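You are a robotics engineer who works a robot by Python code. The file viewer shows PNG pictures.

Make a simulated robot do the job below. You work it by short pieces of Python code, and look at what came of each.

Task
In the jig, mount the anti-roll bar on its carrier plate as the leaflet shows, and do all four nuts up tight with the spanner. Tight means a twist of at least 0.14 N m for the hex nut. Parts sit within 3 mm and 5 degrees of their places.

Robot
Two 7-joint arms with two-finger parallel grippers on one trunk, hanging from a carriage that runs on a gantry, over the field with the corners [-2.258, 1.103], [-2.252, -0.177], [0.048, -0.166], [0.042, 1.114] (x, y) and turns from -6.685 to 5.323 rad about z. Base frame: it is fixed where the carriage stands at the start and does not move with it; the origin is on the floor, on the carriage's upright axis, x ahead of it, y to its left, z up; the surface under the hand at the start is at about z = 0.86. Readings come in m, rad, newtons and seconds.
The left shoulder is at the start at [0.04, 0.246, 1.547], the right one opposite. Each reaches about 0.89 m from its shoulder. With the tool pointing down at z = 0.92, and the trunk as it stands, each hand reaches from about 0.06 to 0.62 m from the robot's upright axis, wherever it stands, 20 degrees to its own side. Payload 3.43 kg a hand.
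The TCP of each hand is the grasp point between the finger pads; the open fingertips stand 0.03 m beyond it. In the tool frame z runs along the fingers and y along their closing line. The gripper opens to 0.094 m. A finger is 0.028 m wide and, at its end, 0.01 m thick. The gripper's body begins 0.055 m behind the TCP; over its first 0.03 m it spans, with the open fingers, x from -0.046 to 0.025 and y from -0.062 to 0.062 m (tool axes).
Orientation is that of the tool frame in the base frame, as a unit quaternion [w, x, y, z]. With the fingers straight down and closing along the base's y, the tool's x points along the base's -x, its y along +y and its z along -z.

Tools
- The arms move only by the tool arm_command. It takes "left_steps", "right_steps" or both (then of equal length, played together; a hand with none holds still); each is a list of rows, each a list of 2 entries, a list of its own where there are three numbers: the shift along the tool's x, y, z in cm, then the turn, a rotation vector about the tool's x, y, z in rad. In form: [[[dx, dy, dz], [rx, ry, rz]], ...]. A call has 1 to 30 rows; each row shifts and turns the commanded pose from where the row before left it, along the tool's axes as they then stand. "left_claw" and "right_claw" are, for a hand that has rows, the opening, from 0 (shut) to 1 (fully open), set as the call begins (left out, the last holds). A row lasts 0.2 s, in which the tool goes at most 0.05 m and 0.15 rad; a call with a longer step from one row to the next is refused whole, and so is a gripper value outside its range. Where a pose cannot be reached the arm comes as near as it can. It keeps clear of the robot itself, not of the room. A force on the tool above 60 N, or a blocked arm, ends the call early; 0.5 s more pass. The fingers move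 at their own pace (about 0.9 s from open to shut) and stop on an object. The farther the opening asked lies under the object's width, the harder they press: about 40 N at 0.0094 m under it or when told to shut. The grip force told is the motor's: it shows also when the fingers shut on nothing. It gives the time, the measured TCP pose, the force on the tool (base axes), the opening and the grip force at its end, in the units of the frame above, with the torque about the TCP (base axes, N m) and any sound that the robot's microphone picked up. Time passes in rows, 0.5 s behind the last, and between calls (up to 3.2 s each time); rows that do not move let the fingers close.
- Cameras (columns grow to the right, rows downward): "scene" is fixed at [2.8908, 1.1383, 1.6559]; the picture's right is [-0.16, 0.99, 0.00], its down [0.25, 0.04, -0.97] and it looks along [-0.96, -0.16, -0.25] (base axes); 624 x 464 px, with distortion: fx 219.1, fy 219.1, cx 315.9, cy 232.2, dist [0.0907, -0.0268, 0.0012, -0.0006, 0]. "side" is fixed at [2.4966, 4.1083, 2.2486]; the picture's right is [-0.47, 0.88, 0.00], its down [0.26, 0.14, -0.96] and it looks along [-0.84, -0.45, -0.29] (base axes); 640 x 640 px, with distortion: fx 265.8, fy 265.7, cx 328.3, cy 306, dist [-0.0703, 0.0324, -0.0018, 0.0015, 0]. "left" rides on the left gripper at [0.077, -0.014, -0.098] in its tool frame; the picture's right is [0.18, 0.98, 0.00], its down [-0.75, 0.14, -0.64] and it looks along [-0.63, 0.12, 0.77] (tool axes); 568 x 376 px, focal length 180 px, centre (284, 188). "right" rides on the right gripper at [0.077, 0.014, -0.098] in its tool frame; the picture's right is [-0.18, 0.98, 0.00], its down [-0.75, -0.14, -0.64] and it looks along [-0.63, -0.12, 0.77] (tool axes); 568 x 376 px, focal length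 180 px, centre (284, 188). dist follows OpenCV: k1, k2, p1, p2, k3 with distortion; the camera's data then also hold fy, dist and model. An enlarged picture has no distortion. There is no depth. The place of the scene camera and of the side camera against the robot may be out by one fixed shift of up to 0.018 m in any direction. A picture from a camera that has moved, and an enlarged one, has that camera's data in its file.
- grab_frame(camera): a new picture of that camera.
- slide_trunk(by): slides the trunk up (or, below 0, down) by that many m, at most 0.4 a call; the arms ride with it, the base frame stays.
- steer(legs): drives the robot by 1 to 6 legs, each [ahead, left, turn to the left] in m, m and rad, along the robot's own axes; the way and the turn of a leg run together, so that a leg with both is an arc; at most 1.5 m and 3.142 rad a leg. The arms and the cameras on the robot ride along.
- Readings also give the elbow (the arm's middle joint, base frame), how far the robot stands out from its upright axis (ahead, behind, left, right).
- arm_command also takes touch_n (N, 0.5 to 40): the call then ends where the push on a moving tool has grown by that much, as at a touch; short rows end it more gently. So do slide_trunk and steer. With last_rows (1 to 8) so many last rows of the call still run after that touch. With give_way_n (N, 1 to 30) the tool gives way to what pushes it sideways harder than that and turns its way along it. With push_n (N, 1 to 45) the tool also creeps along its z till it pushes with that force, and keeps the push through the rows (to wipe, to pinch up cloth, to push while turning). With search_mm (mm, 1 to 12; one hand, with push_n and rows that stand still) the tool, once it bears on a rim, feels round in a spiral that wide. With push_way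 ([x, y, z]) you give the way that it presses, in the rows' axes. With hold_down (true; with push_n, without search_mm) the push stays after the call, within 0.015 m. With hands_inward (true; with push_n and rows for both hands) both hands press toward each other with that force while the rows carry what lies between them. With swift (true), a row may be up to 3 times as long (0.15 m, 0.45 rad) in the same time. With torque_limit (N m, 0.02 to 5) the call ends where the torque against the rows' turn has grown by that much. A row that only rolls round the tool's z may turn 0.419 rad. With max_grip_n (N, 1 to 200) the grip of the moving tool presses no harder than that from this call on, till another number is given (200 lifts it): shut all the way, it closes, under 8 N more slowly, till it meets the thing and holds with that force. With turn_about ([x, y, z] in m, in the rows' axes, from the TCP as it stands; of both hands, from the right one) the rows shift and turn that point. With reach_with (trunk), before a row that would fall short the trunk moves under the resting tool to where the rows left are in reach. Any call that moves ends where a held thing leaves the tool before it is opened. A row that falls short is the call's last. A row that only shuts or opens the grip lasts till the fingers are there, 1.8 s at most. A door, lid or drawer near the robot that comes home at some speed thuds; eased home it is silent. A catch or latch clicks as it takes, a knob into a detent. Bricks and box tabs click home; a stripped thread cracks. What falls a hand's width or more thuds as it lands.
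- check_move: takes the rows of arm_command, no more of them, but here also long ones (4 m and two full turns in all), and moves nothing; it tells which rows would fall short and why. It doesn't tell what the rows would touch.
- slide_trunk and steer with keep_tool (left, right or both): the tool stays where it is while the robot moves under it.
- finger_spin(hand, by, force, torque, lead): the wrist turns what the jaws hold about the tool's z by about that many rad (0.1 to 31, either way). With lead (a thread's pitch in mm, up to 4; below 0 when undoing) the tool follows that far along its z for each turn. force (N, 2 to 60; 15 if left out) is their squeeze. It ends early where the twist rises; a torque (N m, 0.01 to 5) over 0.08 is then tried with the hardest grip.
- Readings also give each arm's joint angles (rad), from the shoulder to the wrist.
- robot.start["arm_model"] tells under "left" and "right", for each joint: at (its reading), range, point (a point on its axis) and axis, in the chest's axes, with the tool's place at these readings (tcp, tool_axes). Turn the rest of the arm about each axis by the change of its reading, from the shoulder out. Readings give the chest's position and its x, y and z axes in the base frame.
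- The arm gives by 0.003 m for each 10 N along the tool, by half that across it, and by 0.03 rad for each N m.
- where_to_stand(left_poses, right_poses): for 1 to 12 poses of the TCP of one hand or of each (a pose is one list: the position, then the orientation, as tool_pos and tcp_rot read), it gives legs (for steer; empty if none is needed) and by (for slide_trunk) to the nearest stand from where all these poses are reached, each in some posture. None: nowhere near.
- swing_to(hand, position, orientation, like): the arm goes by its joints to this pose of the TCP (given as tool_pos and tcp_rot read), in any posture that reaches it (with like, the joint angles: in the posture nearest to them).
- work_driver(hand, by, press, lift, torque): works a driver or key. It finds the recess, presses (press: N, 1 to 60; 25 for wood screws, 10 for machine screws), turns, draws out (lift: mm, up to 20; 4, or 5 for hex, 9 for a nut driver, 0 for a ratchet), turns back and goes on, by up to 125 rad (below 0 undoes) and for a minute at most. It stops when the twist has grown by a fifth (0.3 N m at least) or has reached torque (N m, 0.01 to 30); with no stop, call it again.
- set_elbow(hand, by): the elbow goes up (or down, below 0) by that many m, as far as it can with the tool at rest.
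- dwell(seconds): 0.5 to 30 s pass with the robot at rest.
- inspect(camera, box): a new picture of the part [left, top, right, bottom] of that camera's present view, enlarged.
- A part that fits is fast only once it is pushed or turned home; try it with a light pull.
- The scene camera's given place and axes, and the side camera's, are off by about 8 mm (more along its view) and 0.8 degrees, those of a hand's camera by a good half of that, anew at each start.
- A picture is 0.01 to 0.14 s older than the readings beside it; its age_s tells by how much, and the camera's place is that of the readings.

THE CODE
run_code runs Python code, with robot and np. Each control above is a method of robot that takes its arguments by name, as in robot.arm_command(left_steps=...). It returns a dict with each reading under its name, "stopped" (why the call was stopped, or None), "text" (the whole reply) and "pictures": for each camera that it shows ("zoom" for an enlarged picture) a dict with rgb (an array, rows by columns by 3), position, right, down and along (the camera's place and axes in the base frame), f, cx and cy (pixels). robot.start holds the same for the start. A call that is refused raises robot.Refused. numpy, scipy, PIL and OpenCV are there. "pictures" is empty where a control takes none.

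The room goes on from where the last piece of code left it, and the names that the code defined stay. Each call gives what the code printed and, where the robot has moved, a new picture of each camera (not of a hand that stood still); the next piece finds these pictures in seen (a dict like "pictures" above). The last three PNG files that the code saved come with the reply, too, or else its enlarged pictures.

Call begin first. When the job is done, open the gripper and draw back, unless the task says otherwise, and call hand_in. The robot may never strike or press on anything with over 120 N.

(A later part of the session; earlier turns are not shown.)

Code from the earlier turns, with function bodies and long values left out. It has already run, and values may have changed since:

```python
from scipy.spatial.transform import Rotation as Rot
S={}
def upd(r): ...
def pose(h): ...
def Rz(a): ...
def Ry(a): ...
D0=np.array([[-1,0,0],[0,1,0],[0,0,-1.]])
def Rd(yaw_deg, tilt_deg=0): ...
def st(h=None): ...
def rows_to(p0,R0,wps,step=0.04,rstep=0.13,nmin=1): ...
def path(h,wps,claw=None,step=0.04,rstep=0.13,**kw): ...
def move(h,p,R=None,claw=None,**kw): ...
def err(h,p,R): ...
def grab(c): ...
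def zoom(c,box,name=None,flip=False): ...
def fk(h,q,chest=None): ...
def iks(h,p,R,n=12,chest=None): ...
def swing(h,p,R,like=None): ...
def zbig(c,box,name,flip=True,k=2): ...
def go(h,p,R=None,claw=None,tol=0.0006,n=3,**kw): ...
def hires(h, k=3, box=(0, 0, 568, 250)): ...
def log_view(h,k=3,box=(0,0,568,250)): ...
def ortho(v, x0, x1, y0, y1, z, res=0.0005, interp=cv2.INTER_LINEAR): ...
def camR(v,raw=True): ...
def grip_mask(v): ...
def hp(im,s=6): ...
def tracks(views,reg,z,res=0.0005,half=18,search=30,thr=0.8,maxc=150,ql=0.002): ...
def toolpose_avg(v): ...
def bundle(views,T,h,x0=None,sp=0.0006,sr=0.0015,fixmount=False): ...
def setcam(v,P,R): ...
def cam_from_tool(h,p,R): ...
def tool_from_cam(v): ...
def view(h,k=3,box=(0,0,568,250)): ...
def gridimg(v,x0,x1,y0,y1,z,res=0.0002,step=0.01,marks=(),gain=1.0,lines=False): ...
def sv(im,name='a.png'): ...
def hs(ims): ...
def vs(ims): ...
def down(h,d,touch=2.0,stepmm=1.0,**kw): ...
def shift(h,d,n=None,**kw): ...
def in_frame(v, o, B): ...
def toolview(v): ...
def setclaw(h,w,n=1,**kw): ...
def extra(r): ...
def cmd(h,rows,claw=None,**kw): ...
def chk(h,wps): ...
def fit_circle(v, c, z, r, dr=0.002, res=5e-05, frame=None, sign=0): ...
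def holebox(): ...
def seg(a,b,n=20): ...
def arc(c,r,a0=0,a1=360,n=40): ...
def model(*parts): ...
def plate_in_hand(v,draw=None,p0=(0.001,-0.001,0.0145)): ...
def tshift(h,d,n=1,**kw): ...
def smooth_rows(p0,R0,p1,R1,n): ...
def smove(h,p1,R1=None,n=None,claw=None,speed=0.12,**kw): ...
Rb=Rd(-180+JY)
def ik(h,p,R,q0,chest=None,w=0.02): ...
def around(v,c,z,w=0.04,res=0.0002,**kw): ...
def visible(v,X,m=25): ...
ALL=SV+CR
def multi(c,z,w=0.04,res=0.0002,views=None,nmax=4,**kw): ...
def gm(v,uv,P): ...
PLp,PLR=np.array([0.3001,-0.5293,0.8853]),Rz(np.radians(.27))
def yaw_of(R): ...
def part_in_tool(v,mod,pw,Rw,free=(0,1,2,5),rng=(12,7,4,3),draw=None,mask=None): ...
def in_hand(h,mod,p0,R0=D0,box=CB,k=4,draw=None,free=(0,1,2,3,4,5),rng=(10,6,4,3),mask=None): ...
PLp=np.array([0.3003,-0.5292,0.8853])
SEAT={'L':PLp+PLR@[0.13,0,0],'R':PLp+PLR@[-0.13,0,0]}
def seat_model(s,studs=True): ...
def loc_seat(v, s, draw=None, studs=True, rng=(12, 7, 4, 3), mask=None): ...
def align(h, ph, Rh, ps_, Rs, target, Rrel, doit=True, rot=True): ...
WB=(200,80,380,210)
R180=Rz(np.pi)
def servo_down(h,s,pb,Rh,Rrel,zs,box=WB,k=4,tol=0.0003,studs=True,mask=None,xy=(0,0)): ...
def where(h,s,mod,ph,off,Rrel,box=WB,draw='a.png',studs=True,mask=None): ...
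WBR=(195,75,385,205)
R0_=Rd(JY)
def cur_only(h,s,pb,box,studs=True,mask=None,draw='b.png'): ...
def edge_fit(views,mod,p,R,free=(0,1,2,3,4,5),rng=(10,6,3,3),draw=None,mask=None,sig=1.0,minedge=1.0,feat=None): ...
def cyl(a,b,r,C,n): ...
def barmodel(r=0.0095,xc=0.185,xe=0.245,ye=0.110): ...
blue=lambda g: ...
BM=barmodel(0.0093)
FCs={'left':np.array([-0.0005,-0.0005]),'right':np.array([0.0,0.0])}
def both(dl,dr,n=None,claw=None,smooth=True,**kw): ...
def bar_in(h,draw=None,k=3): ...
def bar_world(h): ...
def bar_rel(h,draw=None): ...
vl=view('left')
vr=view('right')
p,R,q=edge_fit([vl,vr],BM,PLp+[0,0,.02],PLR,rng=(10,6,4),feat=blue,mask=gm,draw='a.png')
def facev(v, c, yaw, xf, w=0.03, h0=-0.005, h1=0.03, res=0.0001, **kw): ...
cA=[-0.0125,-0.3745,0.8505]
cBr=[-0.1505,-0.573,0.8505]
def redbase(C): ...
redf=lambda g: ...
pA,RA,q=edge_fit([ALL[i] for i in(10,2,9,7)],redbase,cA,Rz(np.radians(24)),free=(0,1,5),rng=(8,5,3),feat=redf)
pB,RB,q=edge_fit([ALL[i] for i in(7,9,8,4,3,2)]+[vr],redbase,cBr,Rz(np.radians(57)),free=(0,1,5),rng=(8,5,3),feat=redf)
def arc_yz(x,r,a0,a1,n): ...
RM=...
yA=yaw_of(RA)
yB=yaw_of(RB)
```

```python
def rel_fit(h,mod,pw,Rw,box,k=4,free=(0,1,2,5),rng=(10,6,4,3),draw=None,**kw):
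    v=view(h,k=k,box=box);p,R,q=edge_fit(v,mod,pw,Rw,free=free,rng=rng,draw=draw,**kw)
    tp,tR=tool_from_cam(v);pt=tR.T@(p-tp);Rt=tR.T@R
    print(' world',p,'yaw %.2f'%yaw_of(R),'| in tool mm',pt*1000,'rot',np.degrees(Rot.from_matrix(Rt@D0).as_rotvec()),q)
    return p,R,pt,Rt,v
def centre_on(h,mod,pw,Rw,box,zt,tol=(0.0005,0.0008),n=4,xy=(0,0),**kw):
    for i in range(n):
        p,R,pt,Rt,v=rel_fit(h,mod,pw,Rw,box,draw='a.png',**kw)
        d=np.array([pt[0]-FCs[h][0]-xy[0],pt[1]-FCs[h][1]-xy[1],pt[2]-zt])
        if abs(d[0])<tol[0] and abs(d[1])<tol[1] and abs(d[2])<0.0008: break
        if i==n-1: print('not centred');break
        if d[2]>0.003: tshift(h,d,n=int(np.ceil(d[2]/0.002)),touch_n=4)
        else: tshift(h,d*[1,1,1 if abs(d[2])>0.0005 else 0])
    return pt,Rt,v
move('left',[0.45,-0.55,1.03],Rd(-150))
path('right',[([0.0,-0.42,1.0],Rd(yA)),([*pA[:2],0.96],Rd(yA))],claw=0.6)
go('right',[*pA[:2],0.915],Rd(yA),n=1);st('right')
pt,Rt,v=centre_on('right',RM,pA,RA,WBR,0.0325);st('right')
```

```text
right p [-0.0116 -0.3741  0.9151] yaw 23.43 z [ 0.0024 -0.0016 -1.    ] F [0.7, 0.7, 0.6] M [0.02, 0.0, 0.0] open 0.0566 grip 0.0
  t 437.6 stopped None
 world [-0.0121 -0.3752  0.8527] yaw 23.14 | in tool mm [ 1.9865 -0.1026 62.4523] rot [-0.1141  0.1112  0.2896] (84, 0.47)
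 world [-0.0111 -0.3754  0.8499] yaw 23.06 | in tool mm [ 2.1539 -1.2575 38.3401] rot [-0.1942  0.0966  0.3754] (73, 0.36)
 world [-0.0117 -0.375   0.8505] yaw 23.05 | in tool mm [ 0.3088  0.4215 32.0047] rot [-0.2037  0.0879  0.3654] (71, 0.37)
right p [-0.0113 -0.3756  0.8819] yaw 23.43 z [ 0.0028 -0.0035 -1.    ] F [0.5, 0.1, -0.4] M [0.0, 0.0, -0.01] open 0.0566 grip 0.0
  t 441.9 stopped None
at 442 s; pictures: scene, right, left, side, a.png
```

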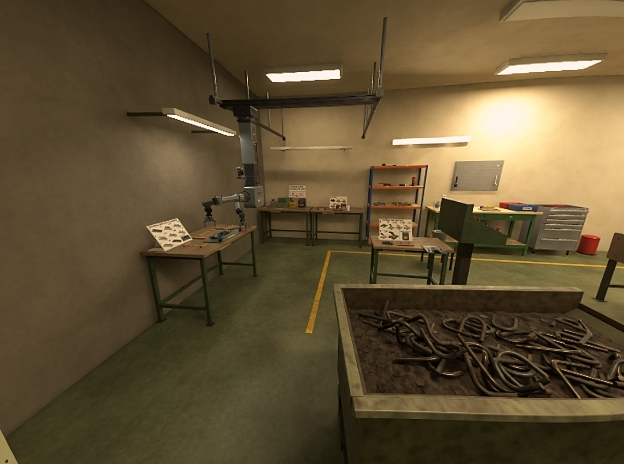

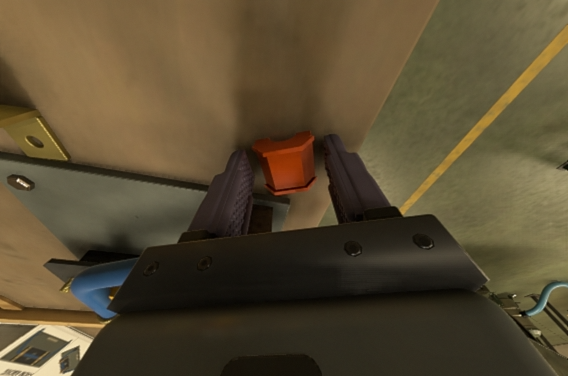

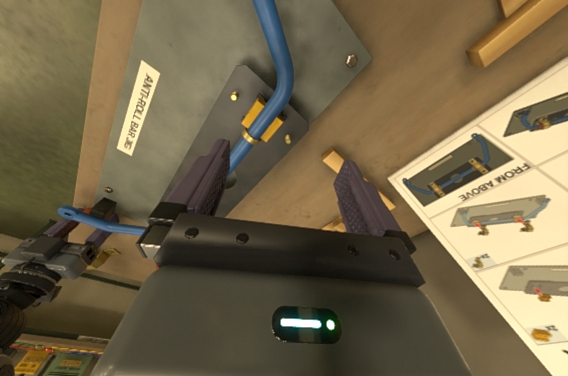

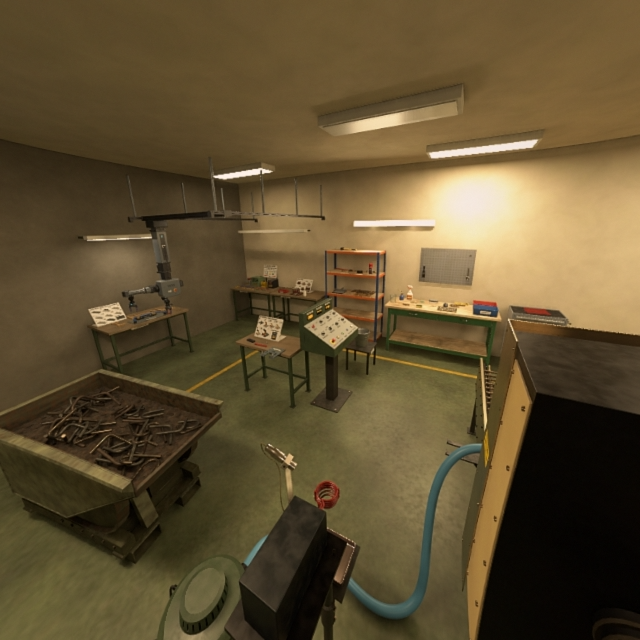

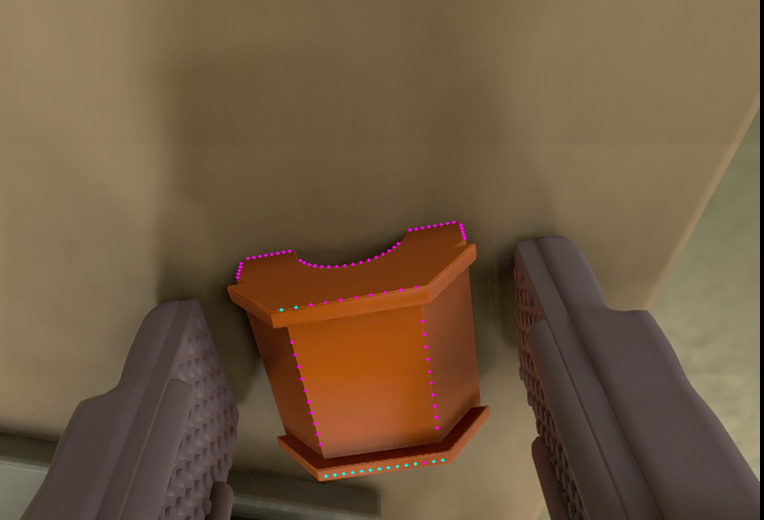

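```python
setclaw('right',0,n=2,max_grip_n=15);st('right')
smove('right',pose('right')[0]+[0,0,0.11]);st('right')
RM=model(*[seg([-.018,t*.0105,0],[-.018,t*.0195,0],8) for t in(1,-1)],arc_yz(-.018,.01,25,155,16),seg([.018,-.012,.0228],[.018,.012,.0228],14),
   *[seg([-.012,t*.011,.02],[.013,t*.011,.02],10) for t in(1,-1)],*[seg([-.018,t*.02,.001],[-.018,t*.02,.008],5) for t in(1,-1)])
ph,Rh,v=in_hand('right',RM,pt,box=WBR,k=5,draw='a.png',free=(0,1,2,5))
smove('right',[*SEAT['R'][:2],0.99],R0_,speed=0.2)
go('right',[*SEAT['R'][:2],0.958],R0_,n=1);st('right')
v=view('right',k=4,box=WBR);ps_,Rs=loc_seat(v,'R',draw='b.png')
cur=align('right',ph,Rh,ps_,Rs,[0,0,0],np.eye(3),doit=False)
```

```text
right p [-0.0112 -0.3759  0.882 ] yaw 23.43 z [ 0.  0. -1.] F [0.5, 0.6, -0.4] M [-0.01, 0.02, -0.03] open 0.0392 grip 11.7
  t 444.2 stopped None
right p [-0.0126 -0.3759  0.9932] yaw 23.43 z [ 0.  0. -1.] F [-0.5, -0.1, -0.6] M [-0.01, -0.04, -0.01] open 0.0392 grip 11.9
  t 446.1 stopped None
in hand mm [-0.1408  0.0251 31.7146] rot deg [0.    0.    0.716] (76, 0.24)
right p [ 0.1717 -0.5286  0.9583] yaw 0.69 z [-0.     0.006 -1.   ] F [-0.4, 0.5, -1.1] M [0.0, 0.02, -0.01] open 0.0392 grip 11.8
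  t 450.3 stopped None
seat err mm [ 0.9477  0.0464 -0.3733] yaw 0.32 (105, 0.24)
part in seat frame mm [ 0.3125  0.7584 42.2395] rot needed deg (tool axes) [ 0.2599  0.0452 -0.3247]
at 450 s; pictures: scene, right, side, a.png, b.png
```

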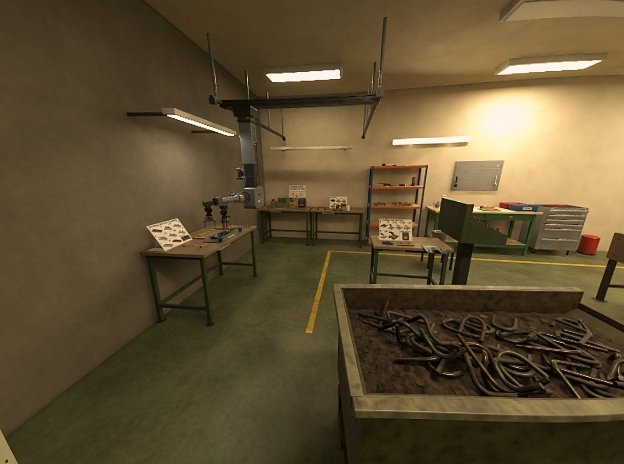

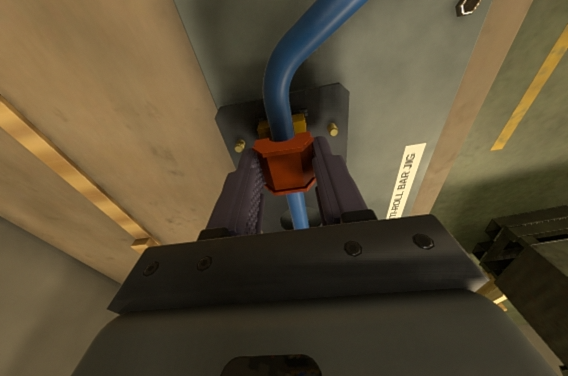

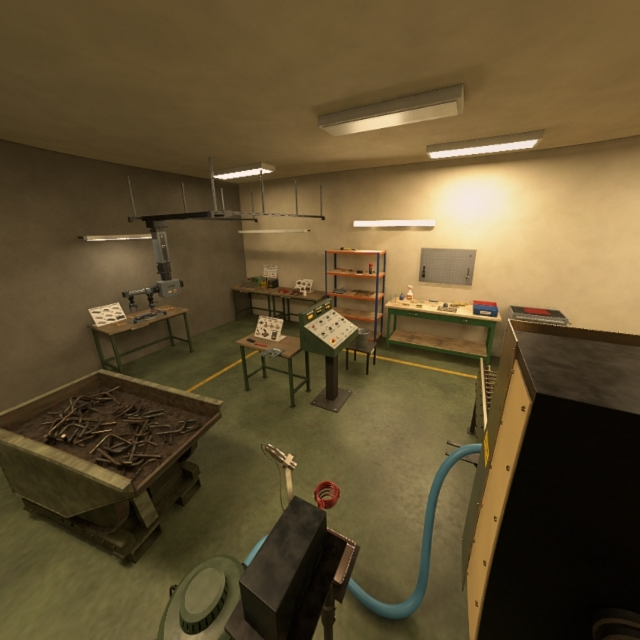

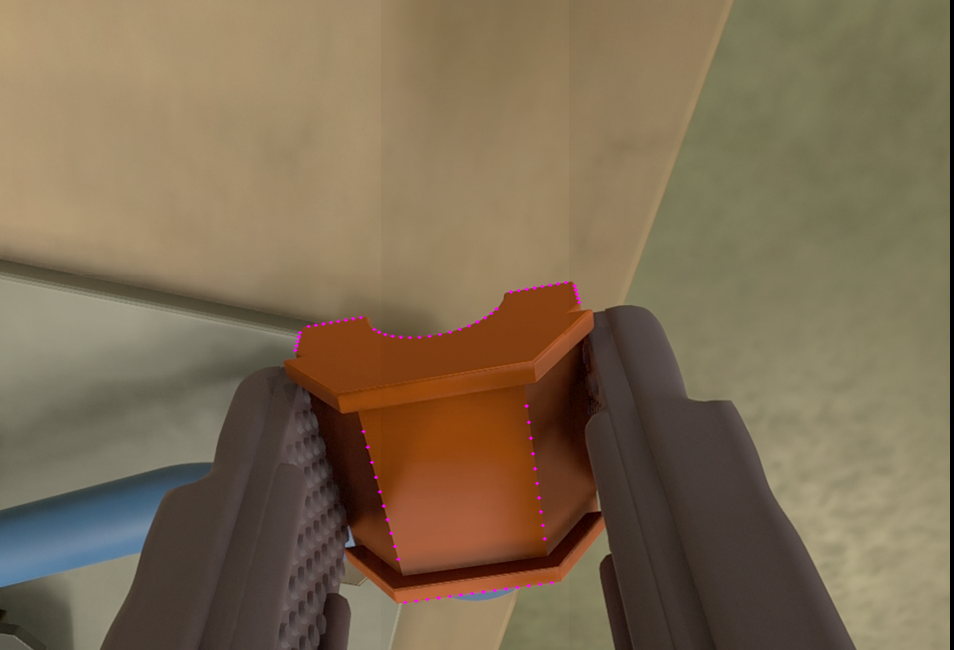

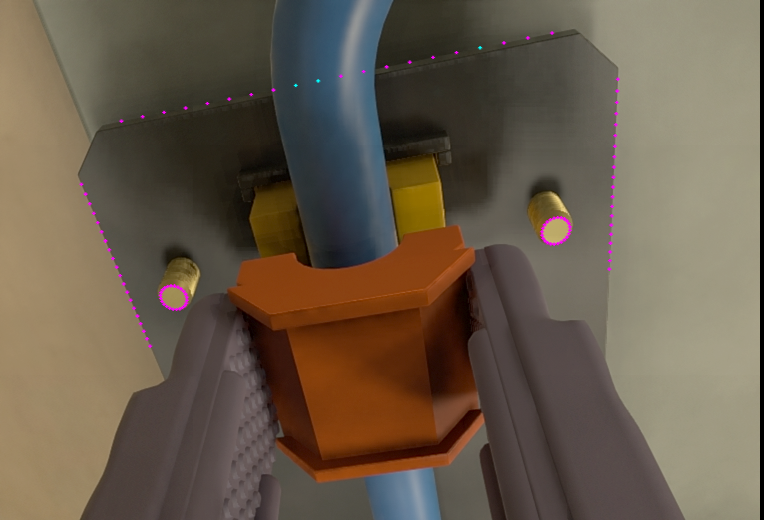

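```python
def lower_to(h,s,ph,Rh,Rrel,zs,box,xy=(0,0),tol=0.0006,ntry=3,studs=True):
    xy=np.array(xy,float)
    for zt in zs:
        for i in range(ntry):
            v=view(h,k=4,box=box);ps_,Rs=loc_seat(v,s,studs=studs);cur=Rs.T@(ph-ps_);print('   cur',cur*1000)
            e=np.r_[xy-cur[:2],0]
            if np.abs(e).max()<tol or i==ntry-1: break
            tshift(h,Rs@e)
        e[2]=zt-cur[2];r=tshift(h,Rs@e,n=max(1,int(np.ceil(abs(e[2])/0.001))),touch_n=4)
        if r['stopped']: break
    v=view(h,k=4,box=box);ps_,Rs=loc_seat(v,s,draw='b.png',studs=studs);cur=Rs.T@(ph-ps_);print('   end',cur*1000);st(h)
    return cur
cur=lower_to('right','R',ph,Rh,np.eye(3),[0.036,0.024,0.018],WBR,xy=(0,-0.0003))
```

```text
seat err mm [ 0.957   0.0513 -0.381 ] yaw 0.31 (104, 0.24)
   cur [ 0.3031  0.7536 42.2472]
seat err mm [ 0.968  -0.887  -0.2848] yaw 0.15 (105, 0.24)
   cur [-0.7721 -0.7432 43.131 ]
seat err mm [ 0.2641 -0.6752  0.3908] yaw 0.17 (103, 0.22)
   cur [-0.7294 -0.566  43.7153]
seat err mm [-0.0765 -1.1959 -0.0977] yaw 0.09 (103, 0.24)
   cur [-0.0393 -1.2654 36.2724]
seat err mm [ 1.0232 -0.5602 -0.0459] yaw 0.10 (105, 0.22)
   cur [ 0.     -0.1303 35.9293]
seat err mm [ 0.6599 -1.2657 -0.3225] yaw 0.09 (101, 0.24)
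   cur [-0.5193  0.2632 24.1205]
   >> stopped in row 6 (right hand): the force on the tool changed by as much as was asked; the commanded pose now lies on the row's line, as far along as the tool got
seat err mm [ 0.2827 -1.2948 -0.0492] yaw 0.08 (104, 0.24)
   end [ 0.7788 -0.4784 20.0345]
right p [ 0.1709 -0.5314  0.9376] yaw 0.69 z [-0.002  0.004 -1.   ] F [0.4, 0.0, -0.8] M [0.0, 0.01, 0.0] open 0.0392 grip 12.3
  t 460.2 stopped stopped in row 6 (right hand): the force on the tool changed by as much as was asked; the commanded pose now lies on the row's line, as far along as the tool got
at 460 s; pictures: scene, right, side, b.png
```

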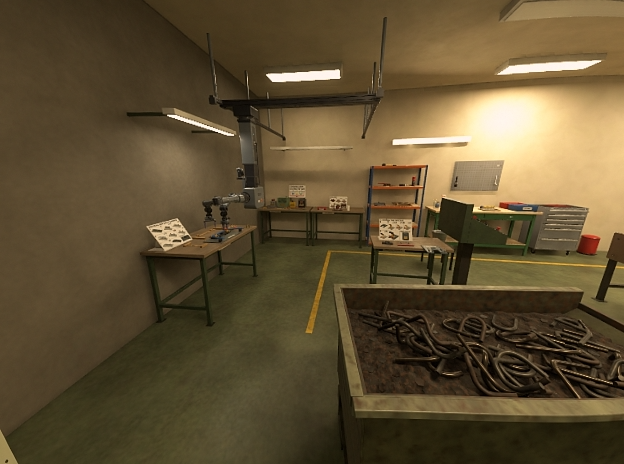

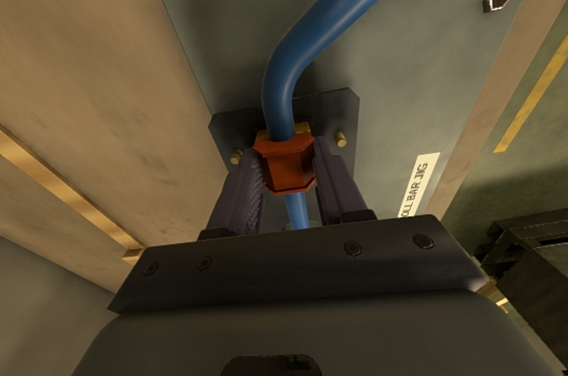

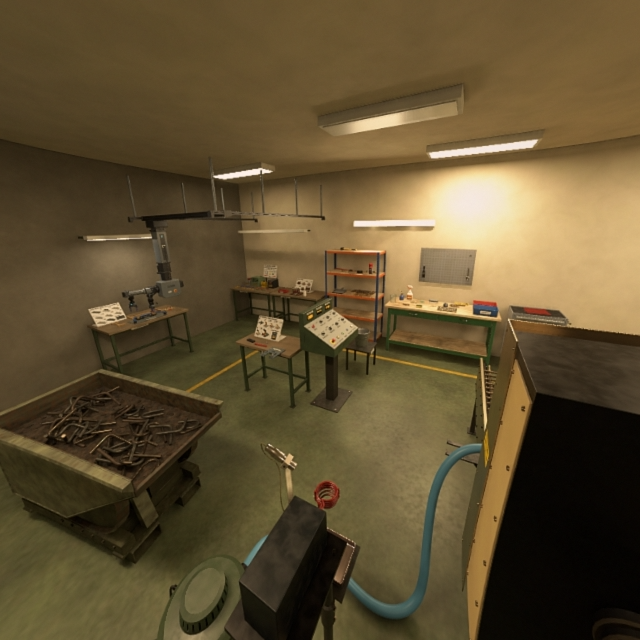

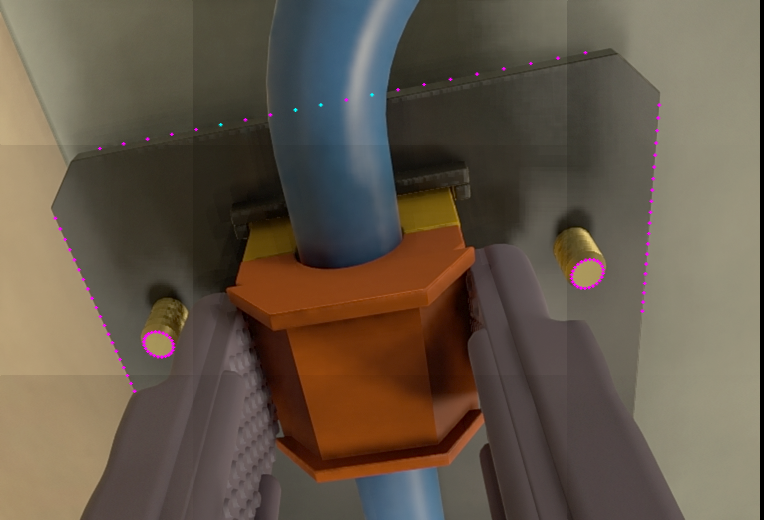

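```python
for i in range(4):
    if abs(cur[0])<0.00035: break
    shift('right',[-cur[0]*0.7,0,-0.0002],n=2);cur=cur_only('right','R',ph,WBR)
st('right')
setclaw('right',0.054,n=2);st('right')
shift('right',[0,0,0.06],n=5)
move('right',[0.20,-0.53,1.0],R0_);upd(robot.dwell(seconds=.5))
def check_part(h,s,mod,z,Rrel,box,draw='a.png',rng=(6,4,3),studs=True,free=(0,1,2,5)):
    v=view(h,k=5,box=box);ps_,Rs=loc_seat(v,s,studs=studs);tp,tR=tool_from_cam(v)
    p,R,q=edge_fit(v,mod,tp+tR@(ps_+Rs@[0,0,z]),tR@Rs@Rrel,rng=rng,draw=draw,free=free)
    print('part in seat frame',Rs.T@(tR.T@(p-tp)-ps_)*1000,np.degrees(Rot.from_matrix(Rs.T@tR.T@R@Rrel.T).as_rotvec()),q);return v
check_part('right','R',RM,0.02,np.eye(3),(180,10,380,140))
path('right',[([-0.05,-0.45,1.03],Rd(-30)),([-0.30,-0.42,1.03],Rd(-80))])
gB=Rd(yB-180)
print(chk('left',[([0.0,-0.56,1.02],gB),([*pB[:2],0.97],gB),([*pB[:2],0.88],gB)]))
```

```text
seat err mm [ 0.3598 -0.9262  0.1608] yaw 0.11 (99, 0.22)
   cur [-0.1688 -0.0289 20.0528]
right p [ 0.1699 -0.531   0.9376] yaw 0.69 z [-0.     0.004 -1.   ] F [-0.3, -0.2, -0.3] M [-0.01, 0.0, 0.0] open 0.0392 grip 11.7
  t 461.1 stopped None
right p [ 0.1699 -0.531   0.9376] yaw 0.69 z [-0.     0.004 -1.   ] F [0.2, -0.2, 0.2] M [-0.01, -0.01, -0.02] open 0.0544 grip 0.0
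  t 462.0 stopped None
seat err mm [ 0.5386 -0.811  -0.1966] yaw 0.17 (98, 0.28)
part in seat frame [-0.6744 -0.0709 20.6214] [-0.      0.     -0.1397] (71, 0.43)
   >> right hand out of reach, approached as far as the arm can: row 11 (row 11: joint 4, 5 at its end (1 is at the shoulder); short by 0.036 m and 0.122 rad)
left hand would fall short: row 8, 9, 10 (row 8: joint 2, 5 at its end (1 is at the shoulder); short by 0.017 m and 0.0 rad; no clear posture reaches the last pose from here; it does with the tool turned by [0.14, 0.209, 0.0] rad about the base axes; with reach_with the robot looks for a place from which the rows are in reach)
at 467 s; pictures: scene, right, side, b.png, a.png
```

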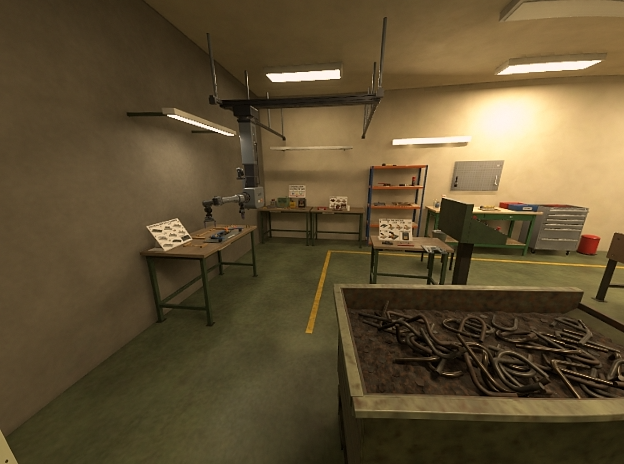

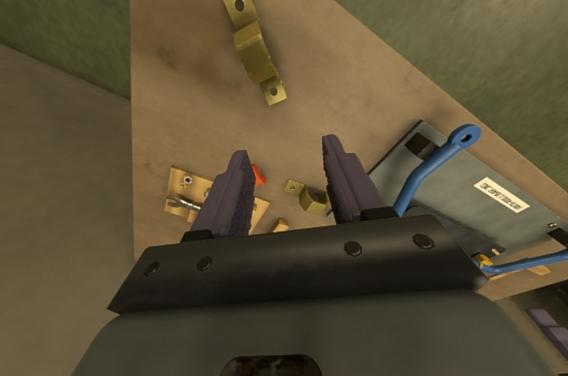

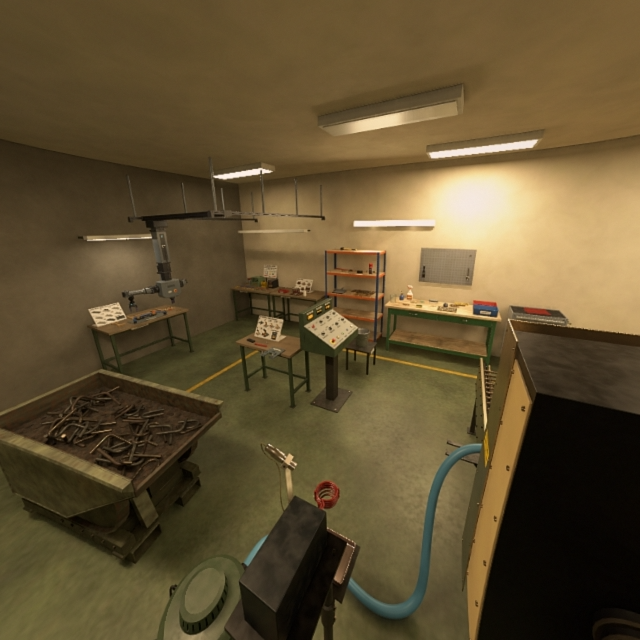

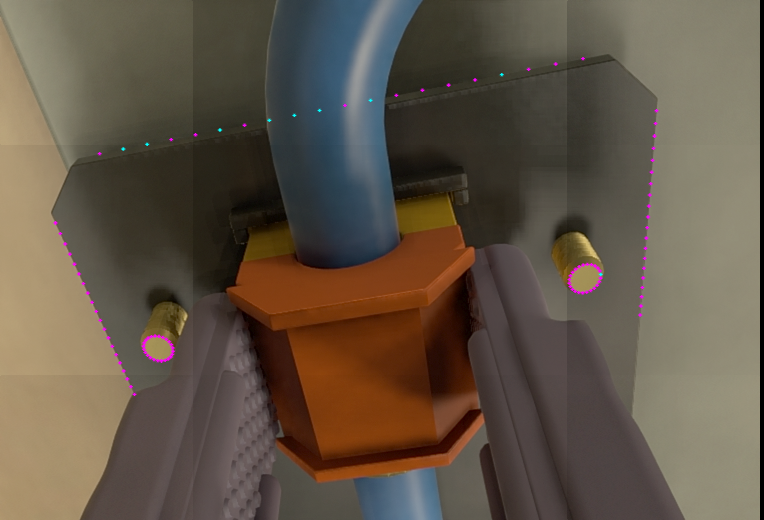

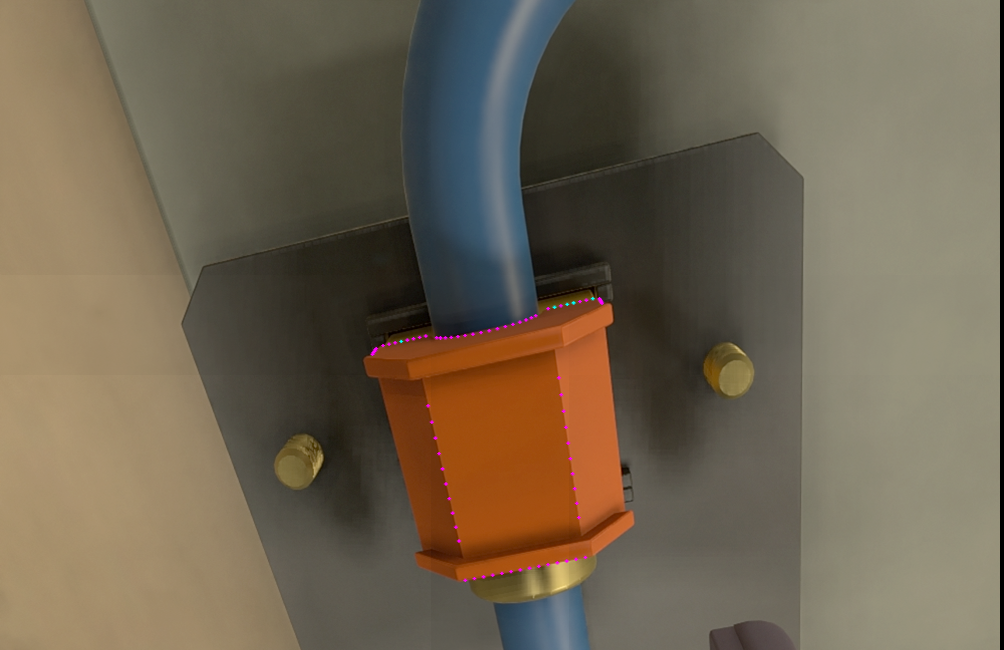

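```python
move('right',[-0.32,-0.55,1.05],Rd(-80));st('right')
def drive_to(x,y=-0.1625,hd=-1.542,**kw):
    X,Y,H=S['robot x, y, heading'];dx,dy=x-X,y-Y
    r=upd(robot.steer(legs=[[float(dx*np.cos(H)+dy*np.sin(H)),float(-dx*np.sin(H)+dy*np.cos(H)),float(hd-H) if abs(hd-H)>0.03 else 0.0]],**kw));extra(r);print('robot at',S['robot x, y, heading'])
drive_to(-0.16)
print(chk('left',[([0.0,-0.56,1.02],gB),([*pB[:2],0.97],gB),([*pB[:2],0.88],gB)]))
```

```text
right p [-0.3168 -0.5503  1.0505] yaw -79.70 z [ 0.0023  0.0059 -1.    ] F [0.6, 0.1, 0.4] M [0.01, 0.02, -0.01] open 0.0544 grip 0.0
  t 468.9 stopped None
robot at [-0.1558, -0.1612, -1.538]
every row is in reach
at 471 s; pictures: scene, right, left, side
```

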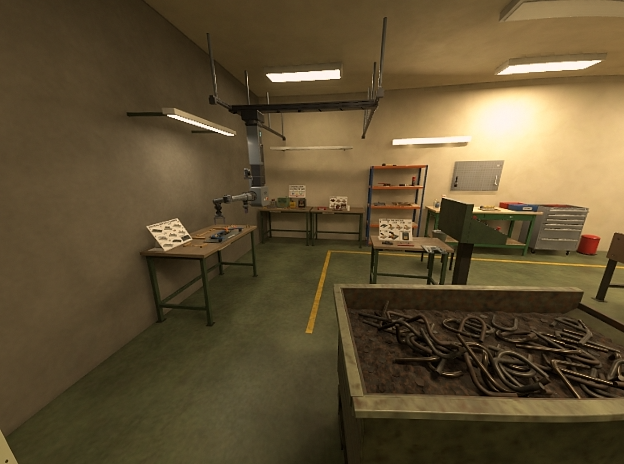

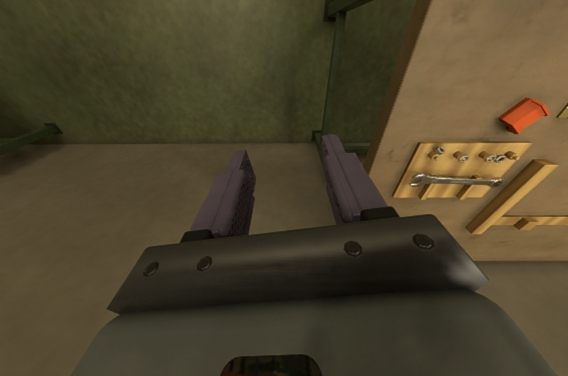

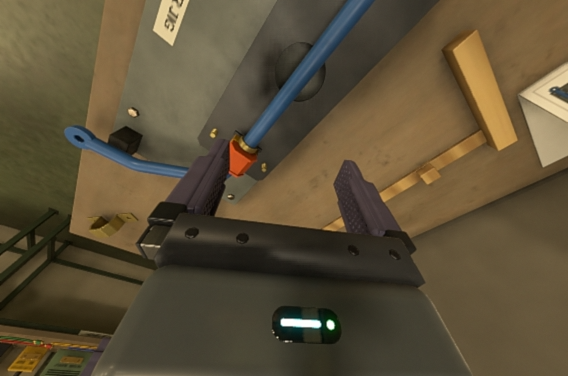

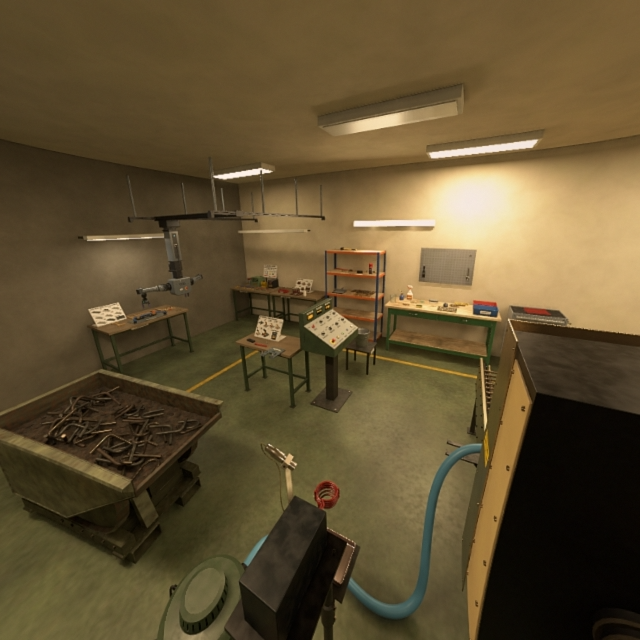

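```python
RBl=Rz(np.radians(yB-180))
path('left',[([0.0,-0.56,1.02],gB),([*pB[:2],0.97],gB)],claw=0.57)
go('left',[*pB[:2],0.915],gB,n=1);st('left')
pt,Rt,v=centre_on('left',RM,pB,RBl,WB,0.0322,n=5);st('left')
if abs(pt[0]-FCs['left'][0])<0.0007 and abs(pt[2]-0.0322)<0.001:
    setclaw('left',0,n=2,max_grip_n=15);st('left')
    smove('left',pose('left')[0]+[0,0,0.13]);st('left')
    ph,Rh,v=in_hand('left',RM,pt,box=WB,k=5,draw='b.png',free=(0,1,2,5))
```

```text
left p [-0.1521 -0.5743  0.9143] yaw -123.90 z [-0.0008 -0.0027 -1.    ] F [0.1, 0.0, 0.0] M [0.01, 0.01, -0.01] open 0.0535 grip 0.0
  t 474.9 stopped None
 world [-0.1516 -0.5731  0.851 ] yaw -123.60 | in tool mm [ 1.3863 -0.7581 63.3831] rot [ 0.0215  0.0944 -0.243 ] (76, 0.2)
 world [-0.1514 -0.5733  0.8508] yaw -123.60 | in tool mm [ 0.0189  1.7224 33.7619] rot [ 0.0552  0.0583 -0.2532] (76, 0.25)
 world [-0.1513 -0.5728  0.8508] yaw -123.60 | in tool mm [-0.6395 -0.5722 31.8157] rot [ 0.0276 -0.0041 -0.2384] (76, 0.2)
left p [-0.1506 -0.5729  0.8838] yaw -123.90 z [ 0.0009 -0.0018 -1.    ] F [0.0, 0.4, -0.5] M [0.0, 0.01, -0.02] open 0.0535 grip 0.0
  t 479.0 stopped None
left p [-0.1507 -0.5728  0.8837] yaw -123.90 z [ 0.0009 -0.0018 -1.    ] F [0.3, 0.4, 0.0] M [-0.02, -0.03, 0.02] open 0.0394 grip 12.2
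  t 481.1 stopped None
left p [-0.1516 -0.5739  1.0137] yaw -123.89 z [-0.0011  0.0062 -1.    ] F [-0.3, 1.0, -0.2] M [-0.01, 0.0, 0.0] open 0.0394 grip 12.6
  t 483.8 stopped None
in hand mm [-0.8666 -0.4385 31.901 ] rot deg [ 0.      0.     -0.1631] (75, 0.24)
at 484 s; pictures: scene, left, side, a.png, b.png
```

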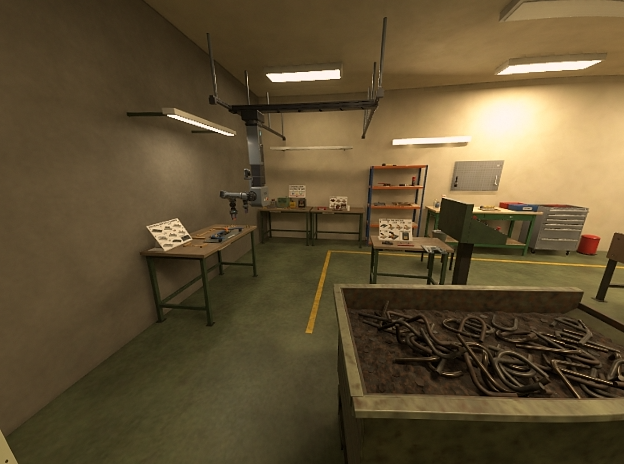

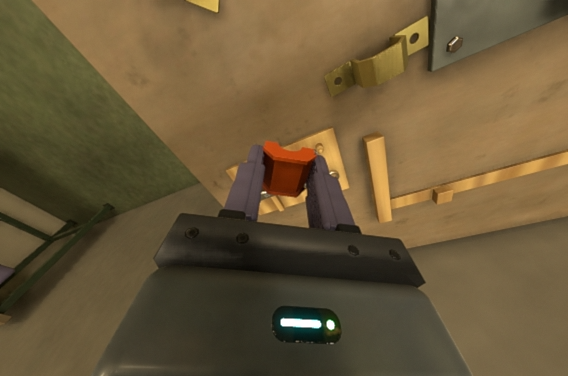

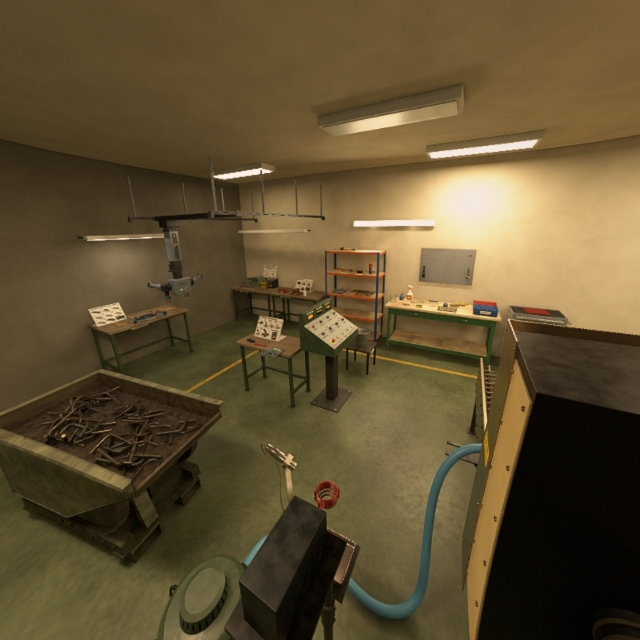

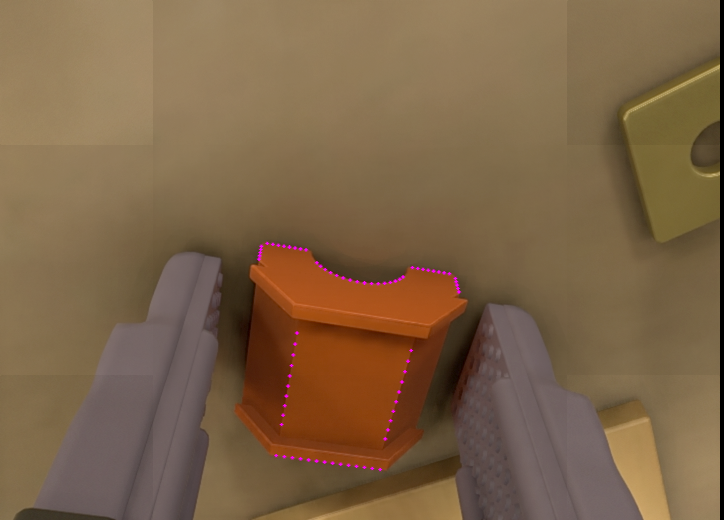

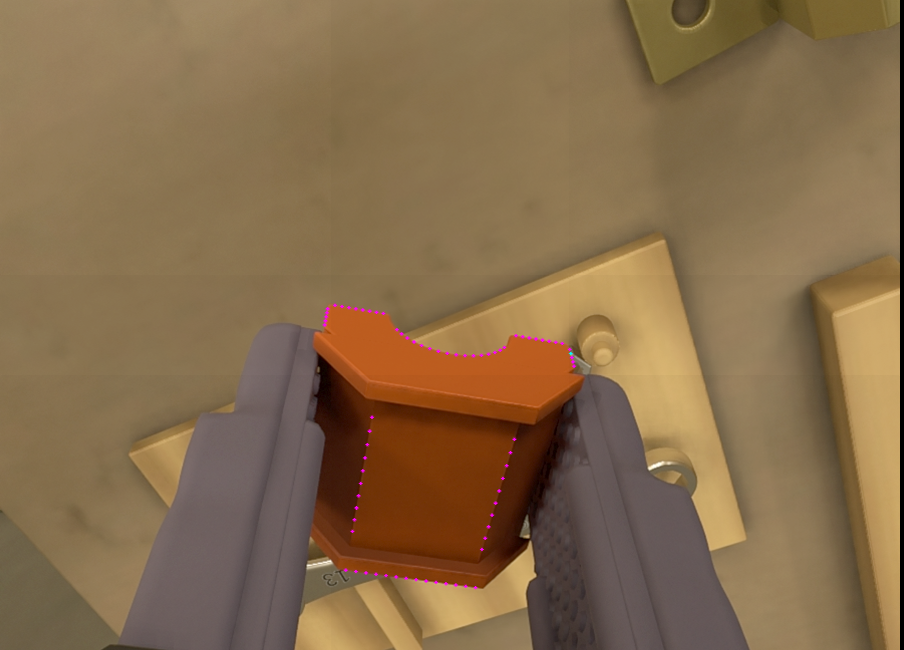

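```python
print(chk('left',[([*SEAT['L'][:2],1.0],Rb),([*SEAT['L'][:2],0.93],Rb)]))
smove('left',[*SEAT['L'][:2],1.005],Rb,speed=0.25)
go('left',[*SEAT['L'][:2],0.958],Rb,n=1);st('left')
v=view('left',k=4,box=WB);ps_,Rs=loc_seat(v,'L',draw='a.png')
cur=align('left',ph,Rh,ps_,Rs,[0,0,None],R180,rot='z')
cur=lower_to('left','L',ph,Rh,R180,[0.036,0.024,0.018],WB,xy=(0,0.0003))
```

```text
every row is in reach
left p [ 0.4307 -0.5283  0.9587] yaw 179.66 z [ 0.     0.002 -1.   ] F [-0.5, 0.0, -0.8] M [0.0, 0.0, -0.01] open 0.0394 grip 12.2
  t 489.4 stopped None
seat err mm [ 0.8127 -0.1028 -0.0046] yaw 0.24 (105, 0.23)
part in seat frame mm [-1.4689  1.5345 41.8608] rot needed deg (tool axes) [-0.0475 -0.0097 -0.3749]
seat err mm [ 1.0994  0.6513 -0.0107] yaw 0.16 (105, 0.23)
   cur [-0.2956  0.5086 40.6729]
seat err mm [1.0675 0.3522 0.3342] yaw 0.20 (105, 0.24)
   cur [ 1.8169  1.2334 36.8925]
seat err mm [ 0.657  -0.0929 -0.126 ] yaw 0.23 (104, 0.22)
   cur [ 0.4888  1.1072 37.5347]
seat err mm [ 0.9694  0.3721 -0.1023] yaw 0.25 (104, 0.24)
   cur [ 0.7219  0.2266 38.3351]
seat err mm [1.091  0.4999 0.1596] yaw 0.29 (104, 0.25)
   cur [-0.7006 -0.0788 21.9008]
seat err mm [1.0793 0.4722 0.1208] yaw 0.27 (104, 0.23)
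   cur [-0.7988 -0.0699 21.8963]
seat err mm [ 0.1376 -0.4282  0.1985] yaw 0.18 (105, 0.22)
   cur [ 0.1767  0.5969 22.1478]
   >> stopped in row 6 (left hand): the force on the tool changed by as much as was asked; the commanded pose now lies on the row's line, as far along as the tool got
seat err mm [ 0.1539 -0.1198 -0.7007] yaw 0.18 (104, 0.22)
   end [ 0.9154 -0.0209 19.9129]
left p [ 0.4322 -0.5294  0.9368] yaw -179.89 z [-0.002  0.004 -1.   ] F [-0.7, 0.4, 0.2] M [0.01, 0.02, 0.03] open 0.0394 grip 12.3
  t 499.8 stopped stopped in row 6 (left hand): the force on the tool changed by as much as was asked; the commanded pose now lies on the row's line, as far along as the tool got
at 500 s; pictures: scene, left, side, a.png, b.png
```

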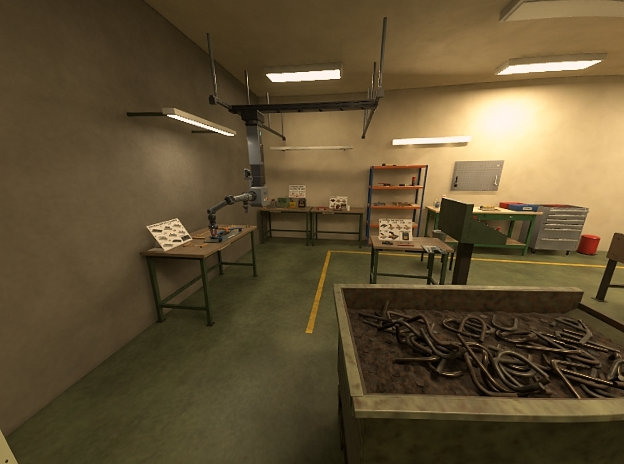

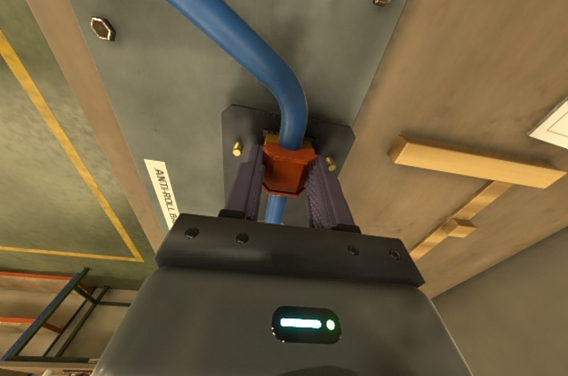

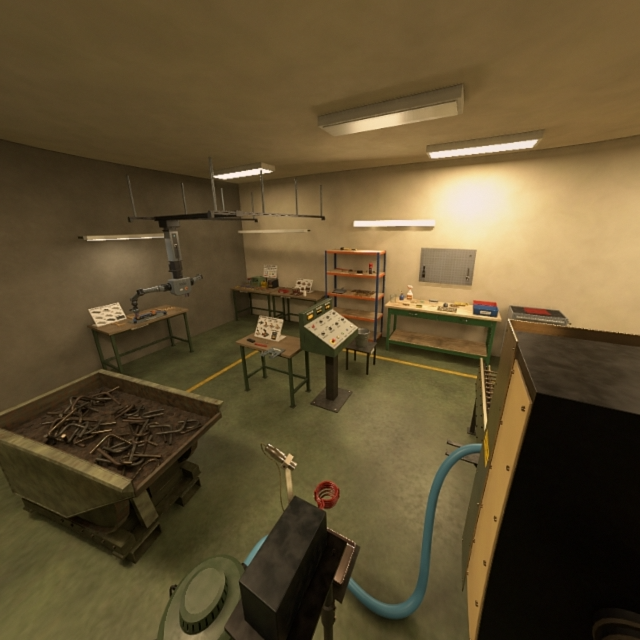

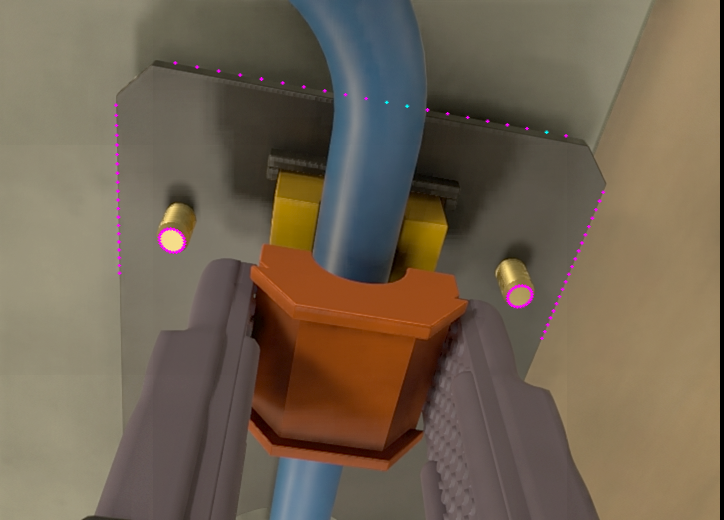

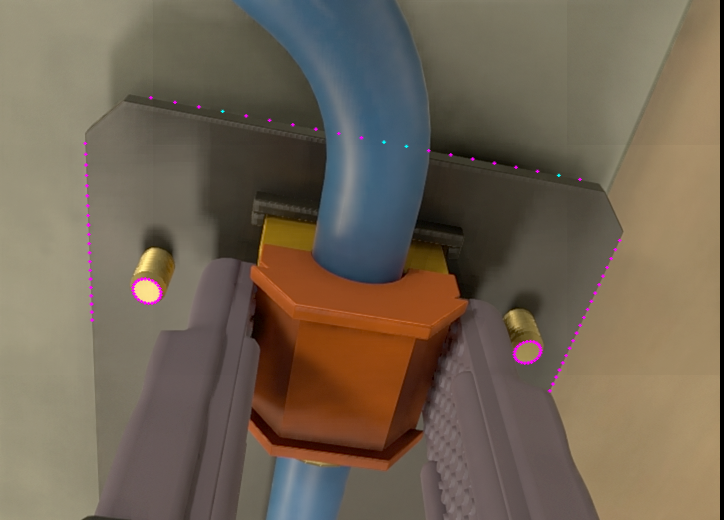

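```python
for i in range(4):
    if abs(cur[0])<0.00035: break
    shift('left',[-cur[0]*0.6,0,-0.0002],n=2);cur=cur_only('left','L',ph,WB)
st('left')
setclaw('left',0.054,n=2);st('left')
shift('left',[0,0,0.06],n=5)
move('left',[0.40,-0.53,1.0],Rb);upd(robot.dwell(seconds=.5))
check_part('left','L',RM,0.02,R180,(200,20,400,150))
cA=np.array([-0.031,-0.556,0.8505]);cBc=np.array([-0.212,-0.402,0.8505])
sv(vs([multi(cA,0.8535,w=0.065,res=0.0003),multi(cBc,0.8535,w=0.065,res=0.0003)]),'b.png')
```

```text
seat err mm [ 0.4616 -0.1489 -0.6   ] yaw 0.21 (104, 0.24)
   cur [ 0.8961 -0.0203 19.8988]
seat err mm [ 0.5973 -0.1081 -0.6377] yaw 0.24 (104, 0.25)
   cur [ 0.0488 -0.0519 19.9142]
left p [ 0.4318 -0.529   0.9368] yaw -179.77 z [ 0.002  0.004 -1.   ] F [0.3, 0.8, 0.1] M [0.04, 0.02, -0.03] open 0.0394 grip 12.1
  t 501.0 stopped None
left p [ 0.4313 -0.531   0.9372] yaw -179.77 z [ 0.002  0.006 -1.   ] F [0.3, 0.1, -0.8] M [-0.04, 0.03, 0.0] open 0.0544 grip 0.1
  t 502.0 stopped None
seat err mm [-0.2624  0.0558  0.3766] yaw 0.20 (104, 0.3)
part in seat frame [ 0.0677  0.0394 20.3876] [ 0.     -0.      0.2472] (74, 0.24)
[(3, array([-0.051, -0.438,  1.103])), (10, array([-0.096, -0.447,  1.102])), (7, array([-0.18 , -0.541,  1.089])), (8, array([-0.159, -0.653,  1.092]))]
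[(7, array([-0.18 , -0.541,  1.089])), (3, array([-0.051, -0.438,  1.103])), (6, array([-0.269, -0.609,  1.082])), (8, array([-0.159, -0.653,  1.092]))]
at 505 s; pictures: scene, left, side, a.png, b.png
```

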